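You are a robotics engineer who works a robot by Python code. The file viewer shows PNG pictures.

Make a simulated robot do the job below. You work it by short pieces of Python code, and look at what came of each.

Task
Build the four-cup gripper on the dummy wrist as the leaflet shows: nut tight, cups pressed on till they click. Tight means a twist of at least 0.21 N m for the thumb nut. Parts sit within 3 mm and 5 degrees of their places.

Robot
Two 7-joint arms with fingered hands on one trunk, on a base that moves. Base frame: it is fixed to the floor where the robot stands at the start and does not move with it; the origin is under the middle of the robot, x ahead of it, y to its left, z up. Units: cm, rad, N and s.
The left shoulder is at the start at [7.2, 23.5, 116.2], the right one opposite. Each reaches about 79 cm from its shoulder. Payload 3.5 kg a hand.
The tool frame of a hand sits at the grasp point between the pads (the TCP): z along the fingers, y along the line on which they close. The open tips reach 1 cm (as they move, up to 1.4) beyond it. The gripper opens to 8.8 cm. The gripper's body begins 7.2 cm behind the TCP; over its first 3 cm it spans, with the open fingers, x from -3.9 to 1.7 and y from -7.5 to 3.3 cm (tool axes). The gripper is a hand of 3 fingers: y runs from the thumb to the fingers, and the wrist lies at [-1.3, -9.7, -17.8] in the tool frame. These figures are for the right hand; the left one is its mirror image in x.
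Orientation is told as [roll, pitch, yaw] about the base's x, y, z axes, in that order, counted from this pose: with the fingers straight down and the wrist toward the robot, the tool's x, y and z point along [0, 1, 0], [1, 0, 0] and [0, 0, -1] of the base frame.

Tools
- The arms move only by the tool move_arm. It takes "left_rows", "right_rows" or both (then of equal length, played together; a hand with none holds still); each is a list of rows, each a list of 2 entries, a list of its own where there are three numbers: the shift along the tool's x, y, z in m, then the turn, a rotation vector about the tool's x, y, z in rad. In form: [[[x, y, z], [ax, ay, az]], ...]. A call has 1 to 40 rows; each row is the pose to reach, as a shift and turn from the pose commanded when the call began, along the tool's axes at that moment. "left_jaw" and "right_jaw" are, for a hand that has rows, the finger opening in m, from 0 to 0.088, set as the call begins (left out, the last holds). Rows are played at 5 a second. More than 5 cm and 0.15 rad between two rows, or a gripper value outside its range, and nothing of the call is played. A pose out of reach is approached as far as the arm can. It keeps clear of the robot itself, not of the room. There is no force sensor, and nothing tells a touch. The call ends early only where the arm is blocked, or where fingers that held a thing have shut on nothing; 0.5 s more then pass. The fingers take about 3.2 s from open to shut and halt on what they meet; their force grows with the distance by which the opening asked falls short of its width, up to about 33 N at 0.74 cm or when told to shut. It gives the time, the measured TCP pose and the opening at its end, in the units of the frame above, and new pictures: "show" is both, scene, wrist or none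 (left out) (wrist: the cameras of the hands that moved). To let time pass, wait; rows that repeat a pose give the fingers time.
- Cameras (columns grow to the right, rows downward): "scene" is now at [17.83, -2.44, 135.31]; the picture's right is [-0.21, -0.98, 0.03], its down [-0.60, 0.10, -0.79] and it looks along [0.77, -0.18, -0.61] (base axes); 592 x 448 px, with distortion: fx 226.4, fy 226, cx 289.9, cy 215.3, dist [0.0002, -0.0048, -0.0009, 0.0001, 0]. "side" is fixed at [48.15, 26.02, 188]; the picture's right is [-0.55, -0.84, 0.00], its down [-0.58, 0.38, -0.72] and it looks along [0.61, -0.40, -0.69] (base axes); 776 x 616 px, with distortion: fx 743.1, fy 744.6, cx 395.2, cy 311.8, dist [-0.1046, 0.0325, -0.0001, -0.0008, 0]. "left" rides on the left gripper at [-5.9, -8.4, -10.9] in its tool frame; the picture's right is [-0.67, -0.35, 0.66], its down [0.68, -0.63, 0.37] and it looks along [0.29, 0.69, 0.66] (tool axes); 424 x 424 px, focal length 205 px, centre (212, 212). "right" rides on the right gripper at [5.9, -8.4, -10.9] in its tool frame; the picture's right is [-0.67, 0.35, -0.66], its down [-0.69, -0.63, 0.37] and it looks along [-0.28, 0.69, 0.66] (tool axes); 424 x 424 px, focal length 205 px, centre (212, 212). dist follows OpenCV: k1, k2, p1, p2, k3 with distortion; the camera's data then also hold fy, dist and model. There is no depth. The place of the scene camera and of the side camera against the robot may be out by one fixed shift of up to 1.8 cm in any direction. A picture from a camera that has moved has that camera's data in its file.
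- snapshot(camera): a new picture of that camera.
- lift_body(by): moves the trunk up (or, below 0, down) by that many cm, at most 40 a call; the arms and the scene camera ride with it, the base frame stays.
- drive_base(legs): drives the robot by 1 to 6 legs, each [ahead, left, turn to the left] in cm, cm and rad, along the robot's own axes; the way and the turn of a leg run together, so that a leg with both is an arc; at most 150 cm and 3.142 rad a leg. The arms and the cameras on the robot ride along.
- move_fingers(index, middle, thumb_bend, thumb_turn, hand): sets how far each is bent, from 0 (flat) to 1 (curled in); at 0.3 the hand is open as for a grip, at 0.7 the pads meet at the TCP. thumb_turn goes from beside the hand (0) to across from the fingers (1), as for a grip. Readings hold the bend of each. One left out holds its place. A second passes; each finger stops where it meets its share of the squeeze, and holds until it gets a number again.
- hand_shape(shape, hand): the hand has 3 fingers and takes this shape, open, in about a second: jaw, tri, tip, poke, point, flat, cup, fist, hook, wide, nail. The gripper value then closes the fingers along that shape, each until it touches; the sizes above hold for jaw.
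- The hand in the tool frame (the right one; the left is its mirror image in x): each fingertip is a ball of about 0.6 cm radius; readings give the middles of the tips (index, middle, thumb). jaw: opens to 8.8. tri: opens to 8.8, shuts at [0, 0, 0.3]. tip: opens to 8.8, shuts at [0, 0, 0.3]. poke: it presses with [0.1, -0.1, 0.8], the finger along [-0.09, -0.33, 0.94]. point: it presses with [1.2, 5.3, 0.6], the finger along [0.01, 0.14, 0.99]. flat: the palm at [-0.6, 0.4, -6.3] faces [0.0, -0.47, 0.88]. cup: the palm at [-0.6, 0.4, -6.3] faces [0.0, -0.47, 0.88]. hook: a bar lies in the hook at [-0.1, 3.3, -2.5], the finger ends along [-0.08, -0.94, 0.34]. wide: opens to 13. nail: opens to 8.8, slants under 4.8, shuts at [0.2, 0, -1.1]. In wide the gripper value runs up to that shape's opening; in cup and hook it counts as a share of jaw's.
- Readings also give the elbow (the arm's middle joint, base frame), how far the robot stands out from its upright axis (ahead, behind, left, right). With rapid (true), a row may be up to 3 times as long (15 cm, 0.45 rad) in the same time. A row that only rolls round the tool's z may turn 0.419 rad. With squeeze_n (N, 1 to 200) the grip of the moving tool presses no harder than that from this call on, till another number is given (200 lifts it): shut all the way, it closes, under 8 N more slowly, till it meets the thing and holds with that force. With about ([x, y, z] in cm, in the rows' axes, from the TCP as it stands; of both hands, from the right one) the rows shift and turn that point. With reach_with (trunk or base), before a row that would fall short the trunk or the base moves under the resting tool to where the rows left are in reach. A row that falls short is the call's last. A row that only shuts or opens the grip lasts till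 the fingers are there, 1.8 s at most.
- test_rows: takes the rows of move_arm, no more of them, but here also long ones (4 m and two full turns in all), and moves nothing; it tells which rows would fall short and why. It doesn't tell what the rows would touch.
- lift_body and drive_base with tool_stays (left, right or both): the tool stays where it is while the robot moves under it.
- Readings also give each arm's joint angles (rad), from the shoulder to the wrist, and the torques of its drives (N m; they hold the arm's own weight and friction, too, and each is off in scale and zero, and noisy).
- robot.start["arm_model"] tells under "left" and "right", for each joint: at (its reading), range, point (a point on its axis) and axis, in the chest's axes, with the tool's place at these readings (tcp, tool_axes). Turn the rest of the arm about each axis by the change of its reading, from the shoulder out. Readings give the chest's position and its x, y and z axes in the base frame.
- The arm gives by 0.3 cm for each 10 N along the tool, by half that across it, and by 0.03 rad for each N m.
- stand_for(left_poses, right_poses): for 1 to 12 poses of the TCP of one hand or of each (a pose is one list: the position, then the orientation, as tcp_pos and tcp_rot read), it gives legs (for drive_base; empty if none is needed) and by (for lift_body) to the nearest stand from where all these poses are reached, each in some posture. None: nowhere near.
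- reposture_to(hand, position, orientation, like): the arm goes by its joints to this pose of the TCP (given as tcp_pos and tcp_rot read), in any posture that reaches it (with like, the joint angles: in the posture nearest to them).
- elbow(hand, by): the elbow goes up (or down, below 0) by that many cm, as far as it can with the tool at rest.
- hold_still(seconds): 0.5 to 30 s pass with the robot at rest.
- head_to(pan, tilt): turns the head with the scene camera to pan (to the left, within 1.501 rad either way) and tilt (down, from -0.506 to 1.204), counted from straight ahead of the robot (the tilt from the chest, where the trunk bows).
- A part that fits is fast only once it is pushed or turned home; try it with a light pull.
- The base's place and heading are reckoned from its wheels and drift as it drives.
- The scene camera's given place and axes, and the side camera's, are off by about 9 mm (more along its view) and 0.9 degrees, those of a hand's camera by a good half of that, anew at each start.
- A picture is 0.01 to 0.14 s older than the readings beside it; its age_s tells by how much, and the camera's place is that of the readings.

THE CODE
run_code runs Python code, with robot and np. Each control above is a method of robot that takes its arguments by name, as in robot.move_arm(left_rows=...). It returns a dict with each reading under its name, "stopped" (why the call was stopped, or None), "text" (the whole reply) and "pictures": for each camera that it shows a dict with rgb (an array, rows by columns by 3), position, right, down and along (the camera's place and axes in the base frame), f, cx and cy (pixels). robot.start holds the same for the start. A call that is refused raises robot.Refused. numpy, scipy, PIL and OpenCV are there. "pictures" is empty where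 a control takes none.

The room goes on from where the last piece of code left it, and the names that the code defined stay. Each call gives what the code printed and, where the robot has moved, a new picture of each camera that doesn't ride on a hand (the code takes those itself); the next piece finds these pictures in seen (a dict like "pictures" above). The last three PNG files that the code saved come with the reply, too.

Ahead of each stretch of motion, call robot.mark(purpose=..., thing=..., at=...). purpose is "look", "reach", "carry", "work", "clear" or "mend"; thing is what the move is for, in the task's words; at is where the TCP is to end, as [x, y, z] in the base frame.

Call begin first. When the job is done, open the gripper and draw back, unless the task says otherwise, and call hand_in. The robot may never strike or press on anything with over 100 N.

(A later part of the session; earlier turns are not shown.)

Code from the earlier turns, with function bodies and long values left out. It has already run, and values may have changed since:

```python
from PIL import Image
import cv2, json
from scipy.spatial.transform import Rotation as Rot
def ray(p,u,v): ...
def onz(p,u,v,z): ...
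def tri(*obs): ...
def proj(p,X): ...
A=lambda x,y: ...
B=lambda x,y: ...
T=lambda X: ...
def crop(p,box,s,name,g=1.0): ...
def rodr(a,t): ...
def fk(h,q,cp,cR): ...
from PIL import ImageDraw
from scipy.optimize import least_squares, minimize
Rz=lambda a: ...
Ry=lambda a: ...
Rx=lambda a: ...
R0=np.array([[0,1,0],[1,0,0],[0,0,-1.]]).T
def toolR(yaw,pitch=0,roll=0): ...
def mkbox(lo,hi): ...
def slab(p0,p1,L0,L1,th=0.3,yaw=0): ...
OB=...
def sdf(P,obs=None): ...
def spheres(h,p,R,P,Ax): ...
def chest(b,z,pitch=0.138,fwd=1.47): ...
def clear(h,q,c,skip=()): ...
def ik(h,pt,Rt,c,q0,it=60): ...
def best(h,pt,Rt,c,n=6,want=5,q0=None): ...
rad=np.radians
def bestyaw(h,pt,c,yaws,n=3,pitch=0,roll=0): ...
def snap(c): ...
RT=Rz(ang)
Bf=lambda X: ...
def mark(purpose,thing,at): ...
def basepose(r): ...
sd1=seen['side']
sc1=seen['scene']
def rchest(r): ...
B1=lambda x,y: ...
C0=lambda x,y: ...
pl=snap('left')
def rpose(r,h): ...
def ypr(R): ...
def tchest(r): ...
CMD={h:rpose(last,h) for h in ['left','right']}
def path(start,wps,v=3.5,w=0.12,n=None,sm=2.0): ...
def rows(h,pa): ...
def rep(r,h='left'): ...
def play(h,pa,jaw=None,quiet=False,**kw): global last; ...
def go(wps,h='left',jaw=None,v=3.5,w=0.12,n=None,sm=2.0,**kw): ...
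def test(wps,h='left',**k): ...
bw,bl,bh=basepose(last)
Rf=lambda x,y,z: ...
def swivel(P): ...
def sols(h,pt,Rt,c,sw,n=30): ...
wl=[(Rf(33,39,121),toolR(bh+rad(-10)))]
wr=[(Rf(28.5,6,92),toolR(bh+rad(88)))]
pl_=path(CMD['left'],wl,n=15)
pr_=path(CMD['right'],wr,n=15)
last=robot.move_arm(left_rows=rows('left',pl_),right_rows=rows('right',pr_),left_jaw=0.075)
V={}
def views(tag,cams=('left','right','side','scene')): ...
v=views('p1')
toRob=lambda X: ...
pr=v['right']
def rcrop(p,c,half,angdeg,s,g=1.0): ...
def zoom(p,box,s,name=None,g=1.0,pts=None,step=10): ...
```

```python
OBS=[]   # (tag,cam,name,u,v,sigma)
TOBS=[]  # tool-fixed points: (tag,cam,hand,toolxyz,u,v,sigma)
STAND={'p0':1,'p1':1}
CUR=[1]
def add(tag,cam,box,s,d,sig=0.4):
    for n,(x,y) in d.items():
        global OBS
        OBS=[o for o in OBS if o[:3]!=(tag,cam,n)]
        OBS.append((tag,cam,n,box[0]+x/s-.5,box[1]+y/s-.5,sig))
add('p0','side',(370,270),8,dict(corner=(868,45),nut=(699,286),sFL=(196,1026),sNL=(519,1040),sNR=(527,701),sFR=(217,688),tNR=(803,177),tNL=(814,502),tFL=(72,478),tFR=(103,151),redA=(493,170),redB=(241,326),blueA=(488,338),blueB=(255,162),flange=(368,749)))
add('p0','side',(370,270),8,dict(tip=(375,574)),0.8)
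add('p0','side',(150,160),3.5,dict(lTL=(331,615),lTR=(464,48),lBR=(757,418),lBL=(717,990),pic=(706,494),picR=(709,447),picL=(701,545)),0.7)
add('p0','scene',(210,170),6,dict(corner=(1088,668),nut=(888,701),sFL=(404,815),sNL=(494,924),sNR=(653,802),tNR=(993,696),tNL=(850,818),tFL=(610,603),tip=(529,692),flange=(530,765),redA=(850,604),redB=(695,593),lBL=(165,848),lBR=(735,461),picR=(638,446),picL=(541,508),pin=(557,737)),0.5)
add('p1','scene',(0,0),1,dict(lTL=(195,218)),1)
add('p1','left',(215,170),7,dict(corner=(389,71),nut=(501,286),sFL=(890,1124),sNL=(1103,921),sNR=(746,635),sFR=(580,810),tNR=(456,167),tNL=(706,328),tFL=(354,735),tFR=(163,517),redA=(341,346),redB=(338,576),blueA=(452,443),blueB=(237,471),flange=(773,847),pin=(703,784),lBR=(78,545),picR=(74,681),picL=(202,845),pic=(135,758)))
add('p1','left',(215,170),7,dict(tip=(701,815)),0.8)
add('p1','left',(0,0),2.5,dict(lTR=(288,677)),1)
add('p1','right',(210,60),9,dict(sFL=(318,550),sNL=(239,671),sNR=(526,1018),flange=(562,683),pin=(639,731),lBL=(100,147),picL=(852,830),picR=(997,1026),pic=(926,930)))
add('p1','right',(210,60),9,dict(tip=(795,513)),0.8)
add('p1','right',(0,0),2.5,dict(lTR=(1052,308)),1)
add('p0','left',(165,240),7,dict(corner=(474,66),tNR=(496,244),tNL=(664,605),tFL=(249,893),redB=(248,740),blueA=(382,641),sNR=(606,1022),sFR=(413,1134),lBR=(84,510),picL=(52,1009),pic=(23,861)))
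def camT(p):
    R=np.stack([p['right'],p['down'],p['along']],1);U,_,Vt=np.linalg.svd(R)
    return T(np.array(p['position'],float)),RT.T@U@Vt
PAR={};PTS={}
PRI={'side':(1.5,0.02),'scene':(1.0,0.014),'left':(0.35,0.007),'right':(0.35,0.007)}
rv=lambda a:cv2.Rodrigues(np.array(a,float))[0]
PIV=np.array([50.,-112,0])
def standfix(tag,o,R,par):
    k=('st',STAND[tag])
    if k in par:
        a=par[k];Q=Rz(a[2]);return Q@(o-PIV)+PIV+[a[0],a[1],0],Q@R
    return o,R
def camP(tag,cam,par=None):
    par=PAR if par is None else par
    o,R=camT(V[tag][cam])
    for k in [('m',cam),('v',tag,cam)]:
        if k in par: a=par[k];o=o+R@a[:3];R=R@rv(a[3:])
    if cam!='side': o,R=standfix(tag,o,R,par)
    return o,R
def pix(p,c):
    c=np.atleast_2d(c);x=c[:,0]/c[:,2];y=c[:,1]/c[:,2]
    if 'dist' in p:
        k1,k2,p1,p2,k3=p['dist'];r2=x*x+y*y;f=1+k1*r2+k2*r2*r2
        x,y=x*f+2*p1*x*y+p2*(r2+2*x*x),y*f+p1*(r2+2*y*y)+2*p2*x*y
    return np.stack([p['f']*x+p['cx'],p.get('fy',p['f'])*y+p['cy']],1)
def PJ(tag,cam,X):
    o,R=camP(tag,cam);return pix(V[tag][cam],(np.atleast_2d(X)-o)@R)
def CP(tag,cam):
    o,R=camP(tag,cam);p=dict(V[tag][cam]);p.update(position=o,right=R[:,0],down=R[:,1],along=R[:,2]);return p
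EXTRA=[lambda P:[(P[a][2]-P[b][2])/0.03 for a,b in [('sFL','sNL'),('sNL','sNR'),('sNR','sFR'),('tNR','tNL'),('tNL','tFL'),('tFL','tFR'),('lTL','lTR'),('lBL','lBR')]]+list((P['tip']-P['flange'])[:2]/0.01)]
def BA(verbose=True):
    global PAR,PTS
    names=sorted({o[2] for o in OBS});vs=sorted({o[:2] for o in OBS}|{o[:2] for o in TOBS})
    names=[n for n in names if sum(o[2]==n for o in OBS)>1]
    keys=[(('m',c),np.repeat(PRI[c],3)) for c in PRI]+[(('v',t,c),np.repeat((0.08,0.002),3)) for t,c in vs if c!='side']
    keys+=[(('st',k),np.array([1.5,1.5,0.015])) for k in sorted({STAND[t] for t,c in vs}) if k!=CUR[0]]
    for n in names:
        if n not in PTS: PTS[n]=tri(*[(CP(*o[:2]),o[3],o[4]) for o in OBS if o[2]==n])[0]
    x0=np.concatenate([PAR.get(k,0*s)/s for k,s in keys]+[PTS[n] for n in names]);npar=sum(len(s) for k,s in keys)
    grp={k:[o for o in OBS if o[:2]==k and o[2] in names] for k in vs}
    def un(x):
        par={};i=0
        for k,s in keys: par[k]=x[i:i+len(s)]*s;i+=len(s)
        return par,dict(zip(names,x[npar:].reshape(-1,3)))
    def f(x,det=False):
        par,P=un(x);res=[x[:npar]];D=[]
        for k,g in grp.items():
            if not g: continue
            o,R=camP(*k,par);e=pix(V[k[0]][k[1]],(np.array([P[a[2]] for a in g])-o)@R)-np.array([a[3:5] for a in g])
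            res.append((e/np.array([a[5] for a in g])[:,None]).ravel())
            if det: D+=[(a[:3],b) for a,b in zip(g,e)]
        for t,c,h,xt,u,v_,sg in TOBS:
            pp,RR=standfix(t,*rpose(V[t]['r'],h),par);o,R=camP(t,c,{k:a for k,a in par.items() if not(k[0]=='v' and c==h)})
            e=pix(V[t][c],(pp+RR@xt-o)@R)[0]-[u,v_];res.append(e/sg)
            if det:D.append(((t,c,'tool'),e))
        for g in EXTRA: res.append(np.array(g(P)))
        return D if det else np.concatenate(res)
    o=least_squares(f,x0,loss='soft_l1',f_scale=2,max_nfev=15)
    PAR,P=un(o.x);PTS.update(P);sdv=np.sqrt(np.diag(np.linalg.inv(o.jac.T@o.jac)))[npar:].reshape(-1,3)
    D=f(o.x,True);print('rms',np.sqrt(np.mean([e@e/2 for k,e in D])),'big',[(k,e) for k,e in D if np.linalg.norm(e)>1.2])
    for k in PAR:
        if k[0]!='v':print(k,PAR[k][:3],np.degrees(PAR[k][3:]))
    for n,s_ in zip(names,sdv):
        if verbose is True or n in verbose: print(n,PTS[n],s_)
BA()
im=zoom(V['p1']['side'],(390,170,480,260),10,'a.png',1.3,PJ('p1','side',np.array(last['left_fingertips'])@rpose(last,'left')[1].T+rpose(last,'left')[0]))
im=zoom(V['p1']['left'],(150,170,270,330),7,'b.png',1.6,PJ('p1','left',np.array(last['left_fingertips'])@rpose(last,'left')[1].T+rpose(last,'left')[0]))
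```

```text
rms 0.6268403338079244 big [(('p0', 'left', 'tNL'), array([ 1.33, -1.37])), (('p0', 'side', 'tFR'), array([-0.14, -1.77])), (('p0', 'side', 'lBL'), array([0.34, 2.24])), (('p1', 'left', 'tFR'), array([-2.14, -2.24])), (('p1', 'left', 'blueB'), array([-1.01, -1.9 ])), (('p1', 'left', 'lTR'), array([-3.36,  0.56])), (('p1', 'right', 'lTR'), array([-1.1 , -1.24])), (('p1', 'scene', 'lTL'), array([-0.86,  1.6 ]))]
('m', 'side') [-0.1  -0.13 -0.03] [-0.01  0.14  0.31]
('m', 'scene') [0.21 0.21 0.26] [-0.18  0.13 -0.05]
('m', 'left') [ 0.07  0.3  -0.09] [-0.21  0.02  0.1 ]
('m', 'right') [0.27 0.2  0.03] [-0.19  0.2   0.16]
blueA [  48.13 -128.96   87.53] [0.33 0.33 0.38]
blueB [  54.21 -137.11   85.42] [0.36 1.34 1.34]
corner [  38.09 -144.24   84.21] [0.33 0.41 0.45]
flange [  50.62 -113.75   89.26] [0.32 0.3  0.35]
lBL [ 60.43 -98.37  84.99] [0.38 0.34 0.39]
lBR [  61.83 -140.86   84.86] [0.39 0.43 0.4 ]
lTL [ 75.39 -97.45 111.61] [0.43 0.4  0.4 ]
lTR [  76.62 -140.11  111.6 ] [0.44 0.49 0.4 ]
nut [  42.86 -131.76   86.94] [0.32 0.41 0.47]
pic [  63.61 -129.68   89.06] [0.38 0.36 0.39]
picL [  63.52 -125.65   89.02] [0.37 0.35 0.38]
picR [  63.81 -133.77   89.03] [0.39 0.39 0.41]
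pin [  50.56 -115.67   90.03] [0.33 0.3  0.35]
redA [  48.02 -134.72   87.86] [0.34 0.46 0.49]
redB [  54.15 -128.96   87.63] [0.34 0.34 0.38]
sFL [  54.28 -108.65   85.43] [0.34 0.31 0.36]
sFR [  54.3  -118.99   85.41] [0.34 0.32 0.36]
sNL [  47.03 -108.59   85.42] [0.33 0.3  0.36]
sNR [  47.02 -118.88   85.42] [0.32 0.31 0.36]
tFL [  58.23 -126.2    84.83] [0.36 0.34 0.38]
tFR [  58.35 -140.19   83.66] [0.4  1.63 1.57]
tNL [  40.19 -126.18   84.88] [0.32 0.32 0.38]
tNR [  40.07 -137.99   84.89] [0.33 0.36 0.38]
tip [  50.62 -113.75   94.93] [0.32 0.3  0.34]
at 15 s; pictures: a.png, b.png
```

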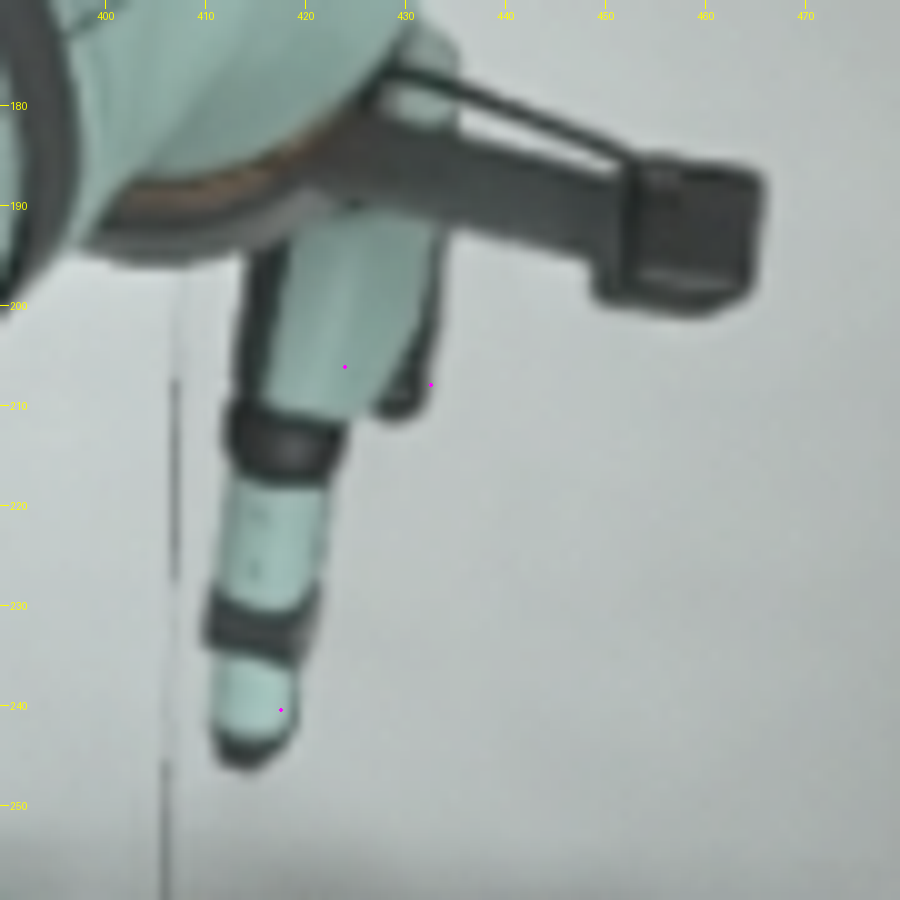

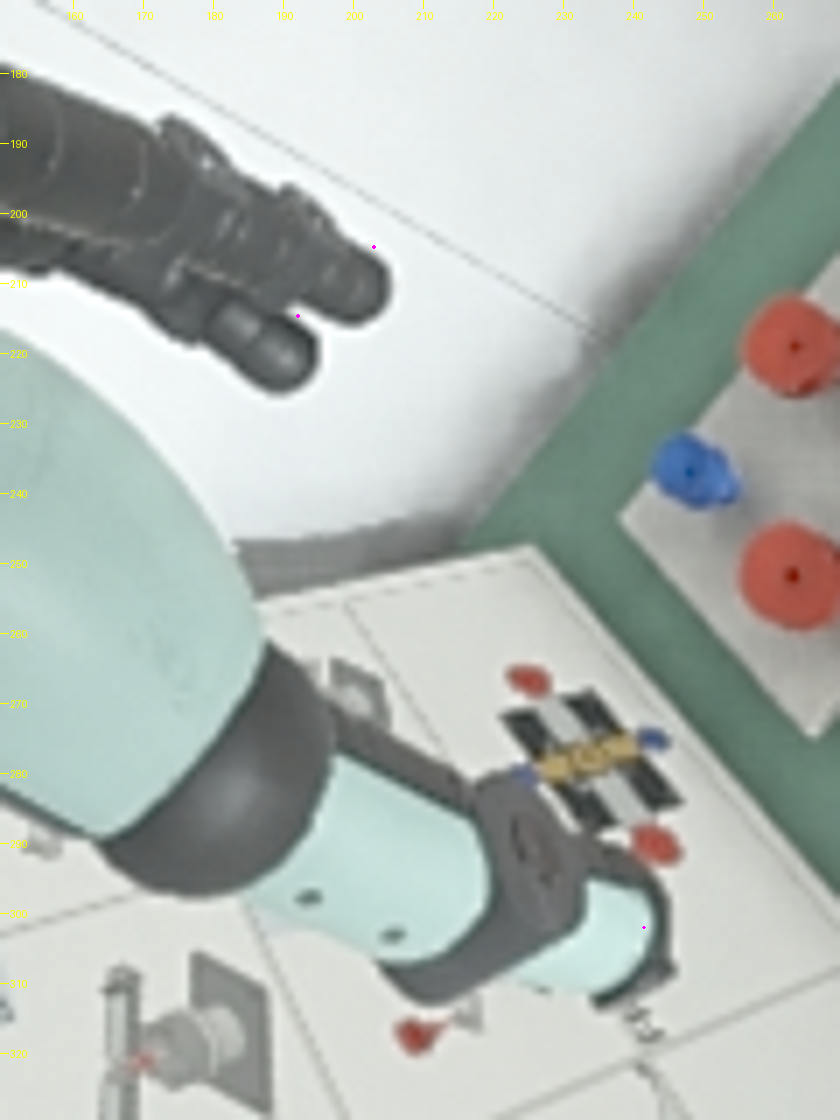

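```python
def addt(tag,cam,h,box,s,d,sig=1.0):
    for i,xy in d.items():
        TOBS.append((tag,cam,h,np.array(V[tag]['r'][h+'_fingertips'][i]),box[0]+xy[0]/s-.5,box[1]+xy[1]/s-.5,sig))
addt('p1','left','left',(150,170),7,{0:(350,286),1:(278,355)},1.0)
addt('p1','left','left',(150,170),7,{2:(603,940)},2.0)
addt('p1','side','left',(390,170),10,{0:(393,383),2:(252,715)},0.8)
import inspect
def BA(verbose=True):
    global PAR,PTS
    names=sorted({o[2] for o in OBS});vs=sorted({o[:2] for o in OBS}|{o[:2] for o in TOBS})
    names=[n for n in names if sum(o[2]==n for o in OBS)>1]
    keys=[(('m',c),np.repeat(PRI[c],3)) for c in PRI]+[(('v',t,c),np.repeat((0.08,0.002),3)) for t,c in vs if c!='side']
    keys+=[(('st',k),np.array([1.5,1.5,0.015])) for k in sorted({STAND[t] for t,c in vs}) if k!=CUR[0]]
    for n in names:
        PTS[n]=tri(*[(CP(*o[:2]),o[3],o[4]) for o in OBS if o[2]==n])[0]
    x0=np.concatenate([PAR.get(k,0*s)/s for k,s in keys]+[PTS[n] for n in names]);npar=sum(len(s) for k,s in keys)
    grp={k:[o for o in OBS if o[:2]==k and o[2] in names] for k in vs}
    def un(x):
        par={};i=0
        for k,s in keys: par[k]=x[i:i+len(s)]*s;i+=len(s)
        return par,dict(zip(names,x[npar:].reshape(-1,3)))
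    TP={(t,h):rpose(V[t]['r'],h) for t,c,h,*_ in TOBS}
    def f(x,det=False):
        par,P=un(x);res=[x[:npar]];D=[]
        for k,g in grp.items():
            if not g: continue
            o,R=camP(*k,par);e=pix(V[k[0]][k[1]],(np.array([P[a[2]] for a in g])-o)@R)-np.array([a[3:5] for a in g])
            res.append((e/np.array([a[5] for a in g])[:,None]).ravel())
            if det: D+=[(a[:3],b) for a,b in zip(g,e)]
        for t,c,h,xt,u,v_,sg in TOBS:
            pp,RR=standfix(t,*TP[t,h],par);o,R=camP(t,c,{k:a for k,a in par.items() if not(k[0]=='v' and c==h)})
            e=pix(V[t][c],(pp+RR@xt-o)@R)[0]-[u,v_];res.append(e/sg)
            if det:D.append(((t,c,'tool'),e))
        for g in EXTRA: res.append(np.array(g(P)))
        return D if det else np.concatenate(res)
    x=x0
    for it in range(4):
        r0=f(x);J=np.stack([(f(x+1e-4*e)-r0)/1e-4 for e in np.eye(len(x))],1)
        w=np.ones(len(r0)) if it<2 else 1/np.sqrt(np.maximum(1,np.abs(r0)/2.5))
        J=J*w[:,None];x=x-np.linalg.solve(J.T@J,J.T@(r0*w))
    PAR,P=un(x);PTS.update(P);sdv=np.sqrt(np.diag(np.linalg.inv(J.T@J)))[npar:].reshape(-1,3)
    D=f(x,True);print('rms',np.sqrt(np.mean([e@e/2 for k,e in D])),'big',[(k,e) for k,e in D if np.linalg.norm(e)>1.2])
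    for k in PAR:
        if k[0]!='v':print(k,PAR[k][:3],np.degrees(PAR[k][3:] if k[0]=='m' else PAR[k][2:]))
    for n,s_ in zip(names,sdv):
        if verbose is True or n in verbose: print(n,PTS[n],s_)
_ct={}
def camT(p):
    k=id(p)
    if k not in _ct:
        R=np.stack([p['right'],p['down'],p['along']],1);U,_,Vt=np.linalg.svd(R)
        _ct[k]=(T(np.array(p['position'],float)),RT.T@U@Vt,p)
    return _ct[k][:2]
BA()
```

```text
rms 0.25392801366421314 big [(('p1', 'left', 'tool'), array([-1.07,  1.2 ]))]
('m', 'side') [-0.13 -0.28  0.79] [-0.04  0.42  0.32]
('m', 'scene') [-0.    0.48  0.73] [-0.3   0.51 -0.07]
('m', 'left') [ 0.41 -0.11 -0.76] [-0.19 -0.1   0.15]
('m', 'right') [0.6  0.05 0.28] [-0.04  0.13  0.12]
blueA [  47.49 -128.6    88.04] [0.16 0.22 0.25]
blueB [  53.38 -134.56   88.13] [0.19 0.44 0.46]
corner [  37.49 -143.89   84.62] [0.18 0.32 0.34]
flange [  50.03 -113.51   89.73] [0.14 0.18 0.22]
lBL [ 59.84 -98.5   85.59] [0.21 0.21 0.26]
lBR [  60.93 -140.18   85.59] [0.23 0.3  0.26]
lTL [ 74.77 -97.83 111.54] [0.22 0.27 0.23]
lTR [  75.83 -139.83  111.54] [0.27 0.36 0.23]
nut [  42.27 -131.63   87.14] [0.16 0.32 0.36]
pic [  62.92 -129.3    89.52] [0.21 0.24 0.25]
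picL [  62.82 -125.29   89.49] [0.2  0.23 0.25]
picR [  63.09 -133.31   89.5 ] [0.22 0.27 0.27]
pin [  49.99 -115.39   90.45] [0.16 0.19 0.23]
redA [  47.4  -134.62   88.04] [0.17 0.35 0.38]
redB [  53.47 -128.59   88.16] [0.17 0.23 0.25]
sFL [  53.67 -108.44   85.97] [0.17 0.2  0.23]
sFR [  53.62 -118.65   85.96] [0.17 0.21 0.23]
sNL [  46.46 -108.37   85.96] [0.16 0.19 0.23]
sNR [  46.41 -118.55   85.96] [0.15 0.2  0.23]
tFL [  57.43 -125.73   85.68] [0.19 0.23 0.25]
tFR [  57.37 -137.59   85.68] [0.21 0.29 0.25]
tNL [  39.6  -125.69   85.69] [0.15 0.21 0.25]
tNR [  39.44 -137.37   85.69] [0.17 0.25 0.25]
tip [  50.03 -113.51   95.27] [0.14 0.18 0.22]
at 15 s; pictures: none, as the robot has not moved
```

```python
sdc=CP('p0','side')
for px in [(524,614),(545,540),(565,475),(575,447),(578,424)]:
    o,r_=ray(sdc,*px);n=np.array([-r_[1],r_[0]]);n/=np.linalg.norm(n);print(px,np.degrees(np.arctan2(n[1],n[0])),n@(o[:2]-[bw,bl]))
for z in [96,100,104]: print(z,[onz(sdc,*px,z)[:2]-[bw,bl] for px in [(710,548),(575,450),(595,582)]])
for n,(u,v_),z in [('backR',(198,266),84.8),('wall',(150,400),84.8),('hub hole',(150+447/7-.5,280+323/7-.5),87.5),('washer',(150+525/7-.5,280+151/7-.5),86.3),('silver',(150+224/7-.5,280+835/7-.5),86.3),('gold',(150+406/7-.5,280+901/7-.5),86.9),('leg bl',(256,405),85),('ped',(228,463),89.5),('sample',(164,432),105.5),('sign',(131,365),112),('sign',(99,438),112),('cork',(328.5,432),98),('woodcorner',(510,579),89.5)]:
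    print(n,onz(sdc,u,v_,z))
print('wall floor',onz(CP('p1','right'),240/2.5,1020/2.5,0),onz(sdc,490,493,0))
```

```text
(524, 614) -19.564083664673195 18.045334196099063
(545, 540) -19.4048679403303 18.227954129634043
(565, 475) -19.528697036264656 18.08593464038099
(575, 447) -19.744120087712236 17.838665191219473
(578, 424) -19.340973735877323 18.301201082674705
96 [array([-1.96,  4.79]), array([ 14.83, -11.11]), array([14.71, 10.12])]
100 [array([-0.17,  7.02]), array([15.89, -8.18]), array([15.77, 12.11])]
104 [array([1.61, 9.25]), array([16.95, -5.26]), array([16.83, 14.11])]
backR [  97.62 -143.89   84.8 ]
wall [  97.54 -106.63   84.8 ]
hub hole [  89.12 -123.32   87.5 ]
washer [  88.9  -131.57   86.3 ]
silver [  91.25 -106.02   86.3 ]
gold [  85.89 -103.69   86.9 ]
leg bl [  78.06 -106.38   85.  ]
ped [ 79.2  -90.81  89.5 ]
sample [ 84.35 -84.5  105.5 ]
sign [ 89.32 -90.82 112.  ]
sign [ 89.74 -78.28 112.  ]
cork [ 62.66 -91.37  98.  ]
woodcorner [ 35.64 -73.23  89.5 ]
wall floor [  -0.69 -144.73    0.  ] [  27.16 -144.89    0.  ]
at 15 s; pictures: none, as the robot has not moved
```

```python
def setOB(d=np.zeros(3)):
    global OB
    OB=dict(leaf=slab((60.4,85.6),(75.4,111.6),-97.9,-140,0.3,0.025),leg=slab((78.4,85),(71,104),-106.3,-132,0.3,0.025),
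     back=mkbox((98.3,-200,0),(120,100,250)),wall=mkbox((-200,-160,0),(120,-144.8,250)),table=mkbox((37.6,-144,80),(97.6,-74,84.8)),wood=mkbox((35.6,-73.2,85),(98,60,89.6)),
     sample=mkbox((81.5,-87.3,85),(87.2,-81.7,106)),ped=mkbox((79,-91,85),(91,-78,90.5)),sign=mkbox((89.1,-90.9,85),(89.8,-78,112.2)),cork=mkbox((60.1,-94,85),(65.2,-88.8,98.5)),cab=mkbox((70,-70,90),(95,-40,109)))
    OB={k:(c+d,R,h) for k,(c,R,h) in OB.items()}
setOB()
cA=chest((18.6,-102,rad(-78)),127.4,0.034,-1.65)
print([bestyaw('left',pt,cA,[-70,-85,-100]) for pt in [(89.1,-123.3,86.6),(88.9,-131.6,86.3)]])
mark('reach','hub behind the leaflet',(63,-126,121))
last=robot.elbow(hand='right',by=-17);rep(last,'right');print(last['stands out'],Rz(-bh)@(T(np.array(last['right_elbow']))-[bw,bl,0]))
```

```text
[(-85, (3.8, 'back', 18), array([ 0.93,  1.44, -2.15,  1.02,  0.57,  0.65,  0.98])), (-85, (2.5, 'leaf', 12), array([ 0.99,  1.24, -2.16,  0.76,  0.41,  0.66,  1.26]))]
right t 16.3 stop None pos [  16.63 -108.65   92.05] ypr [-2.12  0.46  0.06] err [-0.1  -0.17  0.05] open 8.78 bend [0.3, 0.3, 0.3, 0.97]
   q [ 1.24  0.55 -1.64  1.97 -2.44  0.77 -2.98] elbow [ -20.01 -112.05  119.39] chestz 127.35 clear (27.4, 'wall', 19) tq [16.11, 2.31, 2.61, 3.72, -0.07, -0.31, 0.08]
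[39.6, 25.7, 57.9, 37.1] [ 31.97 -30.75 119.39]
at 16 s; pictures: scene, side
```

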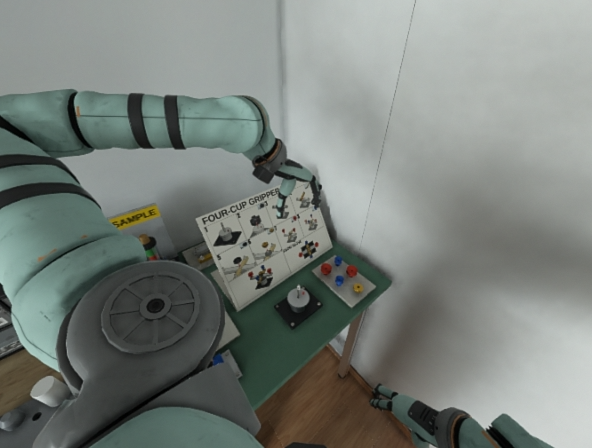

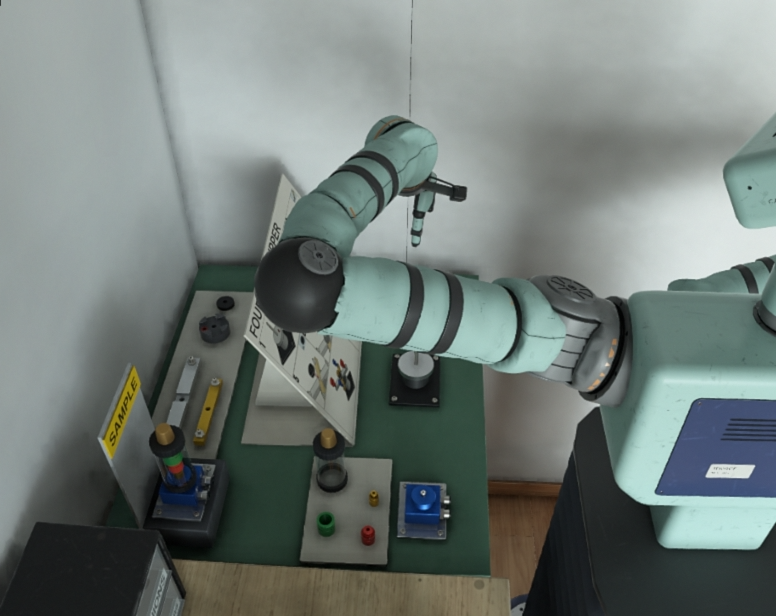

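```python
c=tchest(last)
print(swivel(fk('right',last['right_joint angles'],*c)[2]))
for pt,yaw in [(Rf(28.5,6,92),88),(Rf(28.5,6,92),70),(Rf(29,6,90),75)]:
  for sw in [105,120,135]:
    for q in sols('right',pt,toolR(bh+rad(yaw)),c,sw,20):
        P=fk('right',q,*c)[2];print(yaw,sw,q,Rz(-bh)@(P[3]-[bw,bl,0]),Rz(-bh)@(P[5]-[bw,bl,0]))
```

```text
87.53514810425301
88 105 [ 0.99  0.53 -1.39  1.97 -2.48  1.01  2.99] [ 28.53 -32.24 113.24] [ 29.43  -3.73 109.78]
88 105 [ 0.99  0.53 -1.39  1.97  1.2  -1.01  0.39] [ 28.53 -32.24 113.24] [ 29.43  -3.74 109.78]
88 120 [ 0.78  0.47 -1.19  1.96  1.24 -1.23  0.28] [ 24.89 -32.07 108.28] [ 29.43  -3.74 109.78]
88 120 [ 0.78  0.47 -1.19  1.96 -2.58  1.23  2.75] [ 24.9  -32.06 108.28] [ 29.43  -3.73 109.78]
88 135 [ 0.6   0.37 -1.    1.96  1.25 -1.44  0.2 ] [ 20.77 -30.52 104.03] [ 29.43  -3.74 109.78]
88 135 [ 0.6   0.37 -1.    1.96 -2.72  1.44  2.51] [ 20.77 -30.52 104.03] [ 29.43  -3.73 109.78]
70 105 [ 0.99  0.52 -1.45  2.05  0.91 -1.13  0.94] [ 28.53 -32.   113.1 ] [ 26.38  -3.55 109.78]
70 105 [ 0.99  0.52 -1.45  2.05 -2.84  1.13 -2.81] [ 28.53 -32.   113.11] [ 26.38  -3.54 109.78]
70 120 [ 0.78  0.47 -1.25  2.05  0.97 -1.29  0.77] [ 24.64 -32.17 108.06] [ 26.38  -3.55 109.78]
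70 135 [ 0.58  0.38 -1.07  2.04  0.99 -1.45  0.61] [ 20.17 -30.94 103.71] [ 26.37  -3.55 109.78]
75 105 [ 0.96  0.52 -1.45  1.97  0.95 -1.02  0.74] [ 28.03 -32.06 112.34] [ 27.72  -3.7  107.78]
75 105 [ 0.96  0.52 -1.45  1.97 -2.74  1.02 -2.95] [ 28.04 -32.05 112.34] [ 27.72  -3.69 107.78]
75 120 [ 0.76  0.47 -1.25  1.97  1.   -1.19  0.58] [ 24.14 -32.2  107.54] [ 27.71  -3.7  107.78]
75 135 [ 0.57  0.38 -1.06  1.96  1.03 -1.37  0.43] [ 19.74 -30.95 103.42] [ 27.71  -3.7  107.78]
at 16 s; pictures: none, as the robot has not moved
```

```python
def jpath(h,q1,n=11,q0=None,c=None):
    q0=np.array(last[h+'_joint angles']) if q0 is None else q0;c=c or tchest(last)
    for t in np.linspace(0,1,n):
        q=q0+(np.array(q1)-q0)*t;p,R,P,Ax=fk(h,q,*c);print(round(t,2),p,ypr(R),'elb',P[3],clear(h,q,c))
def repost(h,p,R,like=None):
    global last
    a=dict(hand=h,position=Bf(p).tolist(),orientation=Rot.from_matrix(RT@R@R0.T).as_euler('xyz').tolist())
    if like is not None:a['like']=[float(x) for x in like]
    last=robot.reposture_to(**a);CMD[h]=(np.array(p,float),R);rep(last,h)
jpath('right',[0.6,0.37,-1.0,1.96,1.25,-1.44,0.2])
```

```text
0.0 [  16.63 -108.49   92.14] [-2.13  0.38 -0.23] elb [ -19.96 -111.93  119.53] (18.9, 'table', 7)
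0.1 [  21.02 -102.5    96.2 ] [-19.66  -3.19  32.25] elb [ -19.97 -111.28  117.72] (18.3, 'table', 7)
0.2 [  25.02 -100.24  102.72] [-35.27   5.8   64.89] elb [ -19.99 -110.52  115.96] (20.2, 'table', 7)
0.3 [  27.73 -102.27  109.35] [-42.14  23.11  96.47] elb [ -20.   -109.65  114.24] (23.1, 'table', 7)
0.4 [  28.61 -107.69  113.7 ] [-35.16  41.39 133.44] elb [ -20.01 -108.68  112.57] (24.4, 'table', 6)
0.5 [  27.69 -114.33  114.25] [  -9.75   49.93 -175.39] elb [ -20.01 -107.6   110.97] (24.4, 'table', 6)
0.6 [  25.5  -119.71  110.95] [  15.03   41.13 -125.2 ] elb [ -20.01 -106.43  109.43] (23.4, 'table', 6)
0.7 [  22.83 -121.91  105.1 ] [ 22.37  23.99 -89.34] elb [ -19.99 -105.17  107.97] (21.6, 'table', 7)
0.8 [  20.34 -120.23   98.83] [ 18.19   8.38 -59.18] elb [ -19.96 -103.82  106.58] (19.6, 'table', 7)
0.9 [  18.33 -115.32   94.13] [  8.14  -0.34 -29.36] elb [ -19.92 -102.39  105.28] (18.6, 'table', 7)
1.0 [  16.74 -108.68   92.22] [-2.18 -0.32 -0.23] elb [ -19.87 -100.87  104.06] (18.9, 'table', 7)
at 16 s; pictures: none, as the robot has not moved
```

```python
repost('right',Rf(27.5,8,90),toolR(bh+rad(98)),like=[0.6,0.37,-1.0,1.9,1.3,-1.4,0.1])
print(last['stands out'],Rz(-bh)@(T(np.array(last['right_elbow']))-[bw,bl,0]))
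def legto(b1):
    b0=basepose(last);d=Rz(-b0[2])@[b1[0]-b0[0],b1[1]-b0[1],0];th=b1[2]-b0[2]
    a=Rz(-th/2)@d*(1 if abs(th)<1e-4 else (th/2)/np.sin(th/2));return [float(a[0]),float(a[1]),float(th)]
bA=(18.4,-102,rad(-78));cA=chest(bA,127.4,0.034,-1.65)
cl=[clear(h,last[h+'_joint angles'],cA) for h in ['left','right']];print(cl,legto(bA))
if min(a[0] for a in cl)>3:
    last=robot.drive_base(legs=[legto(bA)]);print(last['stopped'],basepose(last))
    CMD={h:rpose(last,h) for h in ['left','right']};rep(last);rep(last,'right')
    v=views('p2');STAND['p2']=2;crop(v['left'],(0,0,424,424),2.5,'a.png');crop(v['right'],(0,0,424,424),2.5,'b.png')
```

```text
right t 20.1 stop None pos [  18.74 -107.53   90.04] ypr [ 7.91 -0.23 -0.11] err [ 0.   -0.05  0.04] open 8.79 bend [0.3, 0.3, 0.3, 0.97]
   q [ 0.66  0.33 -1.09  1.85  1.32 -1.36  0.01] elbow [ -18.32 -102.29  104.57] chestz 127.27 clear (30.0, 'wall', 18) tq [12.94, -0.62, 1.52, 5.21, 0.22, 0.32, 0.0]
[39.6, 25.7, 57.9, 34.8] [ 22.21 -29.04 104.57]
[(13.3, 'wall', 6), (7.2, 'table', 7)] [22.768328295739902, 5.358632976292912, 0.20463083256819892]
None (np.float64(18.60323933807999), np.float64(-102.55757985702526), np.float64(-1.360987649123776))
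left t 22.4 stop None pos [  63.75 -127.3   120.92] ypr [-88.06   0.46  -0.17] err [0. 0. 0.] open 7.44 bend [0.36, 0.36, 0.37, 0.98]
   q [ 1.3   2.24 -1.16  2.31  2.1  -0.99  0.55] elbow [ 66.92 -88.98 140.86] chestz 127.33 clear (12.6, 'wall', 6) tq [3.08, 4.18, 4.94, -1.4, 0.03, 0.25, 0.09]
right t 22.4 stop None pos [  32.1  -127.93   90.01] ypr [19.94 -0.06  0.23] err [0. 0. 0.] open 8.79 bend [0.3, 0.3, 0.3, 0.97]
   q [ 0.66  0.33 -1.09  1.85  1.33 -1.37  0.02] elbow [  -5.45 -130.36  104.57] chestz 127.33 clear (7.5, 'wall', 18) tq [11.98, 0.19, 1.57, 6.26, 0.16, 0.24, 0.04]
at 22 s; pictures: scene, side, a.png, b.png
```

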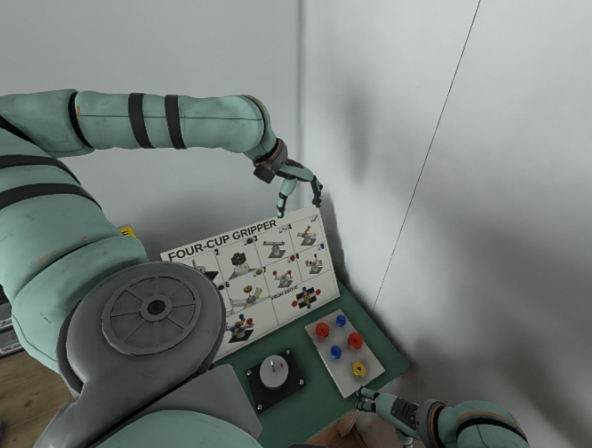

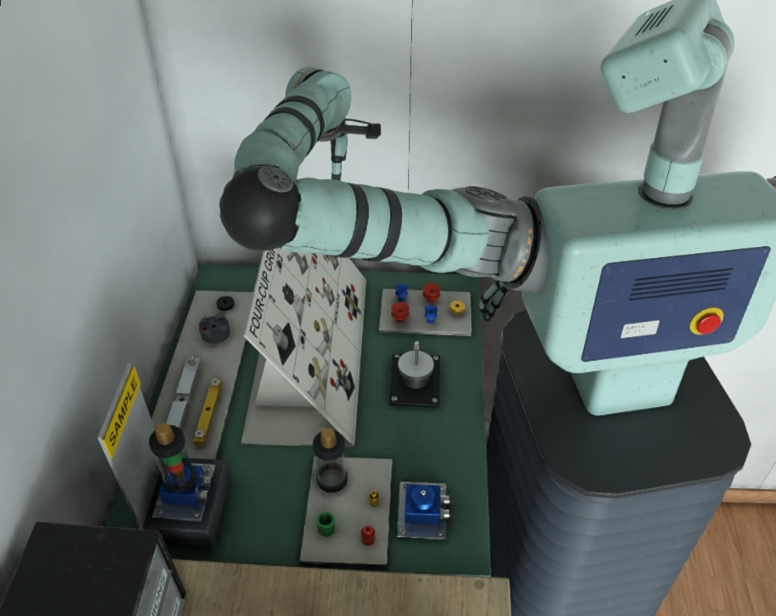

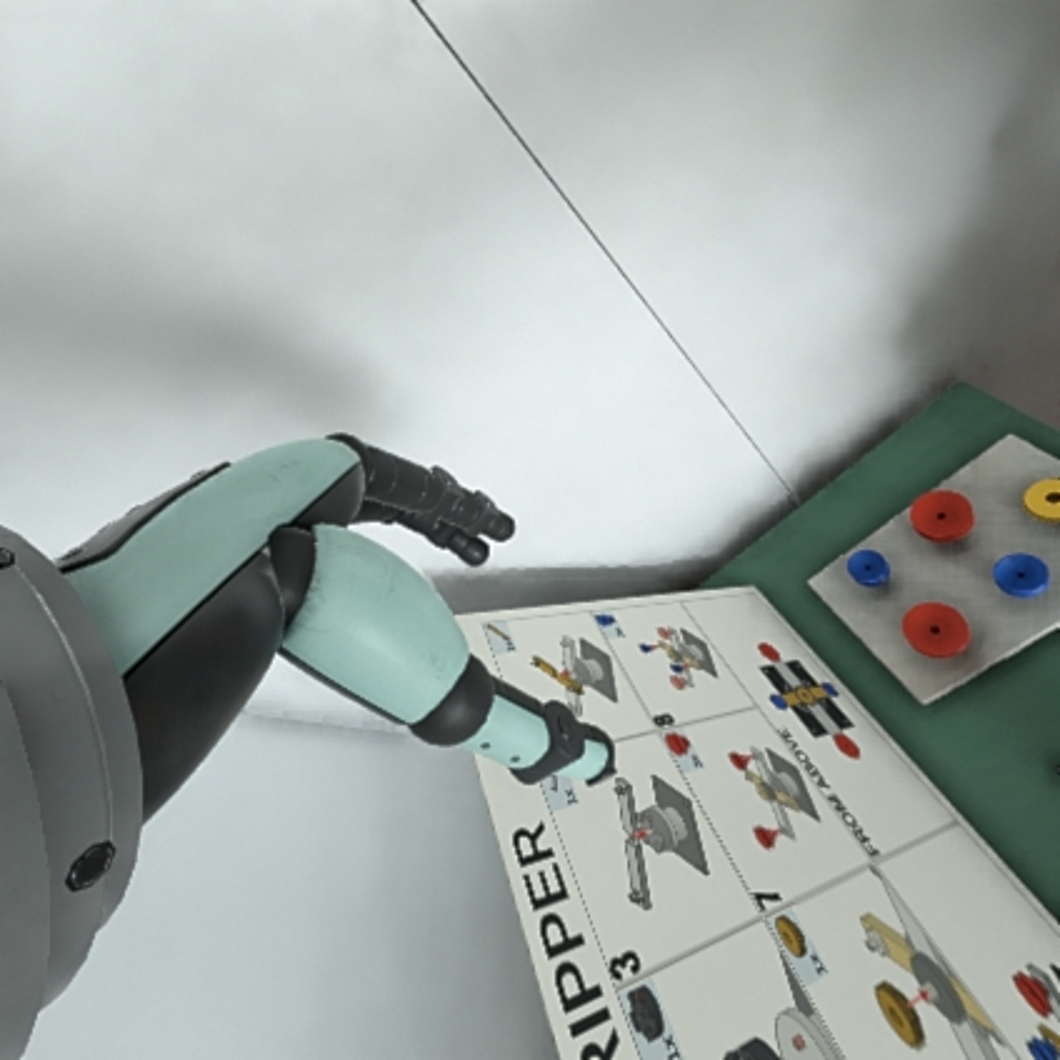

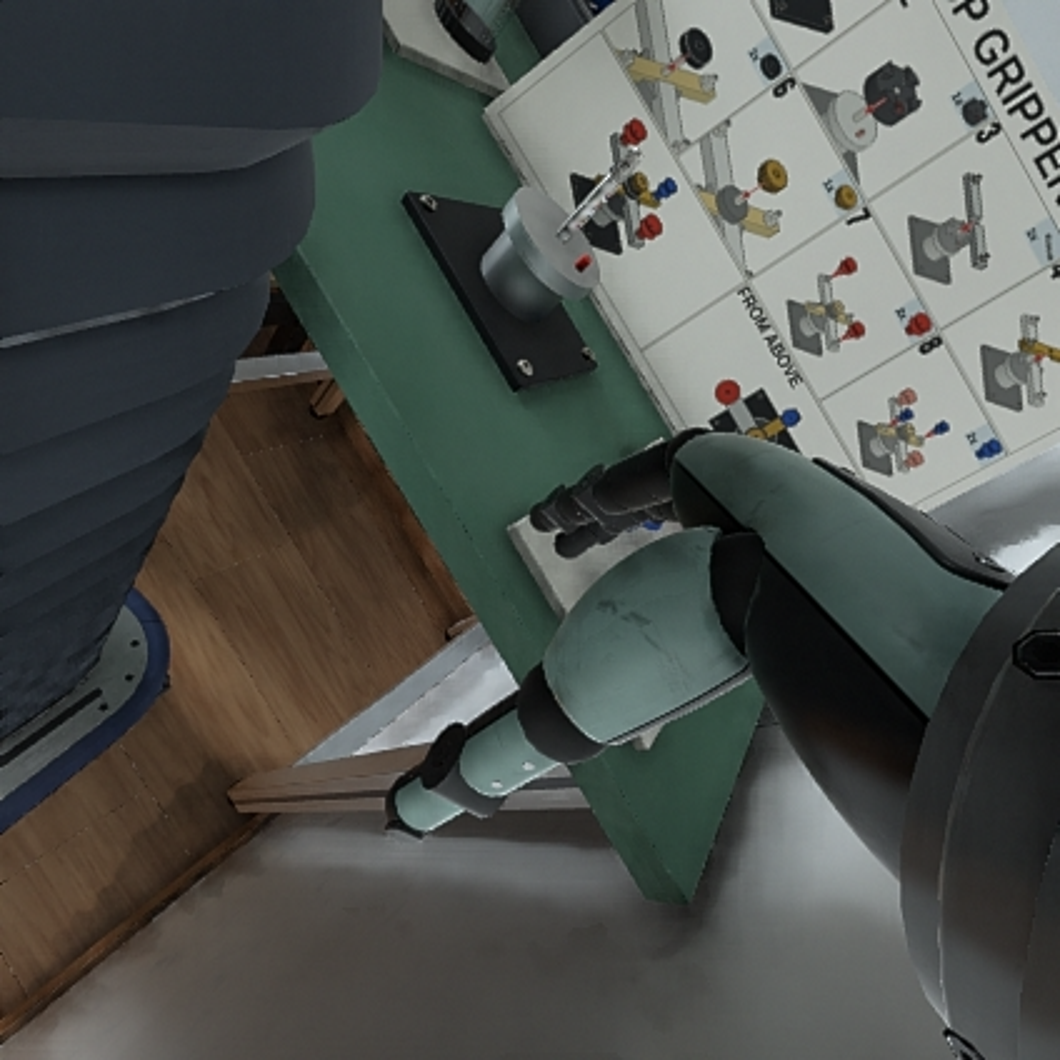

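```python
zoom(v['left'],(280,145,424,310),7,'a.png')
zoom(v['right'],(150,30,310,180),8,'b.png',1.3)
zoom(v['scene'],(235,195,420,420),5.5,'c.png',1.2)
```

```text
at 22 s; pictures: a.png, b.png, c.png
```

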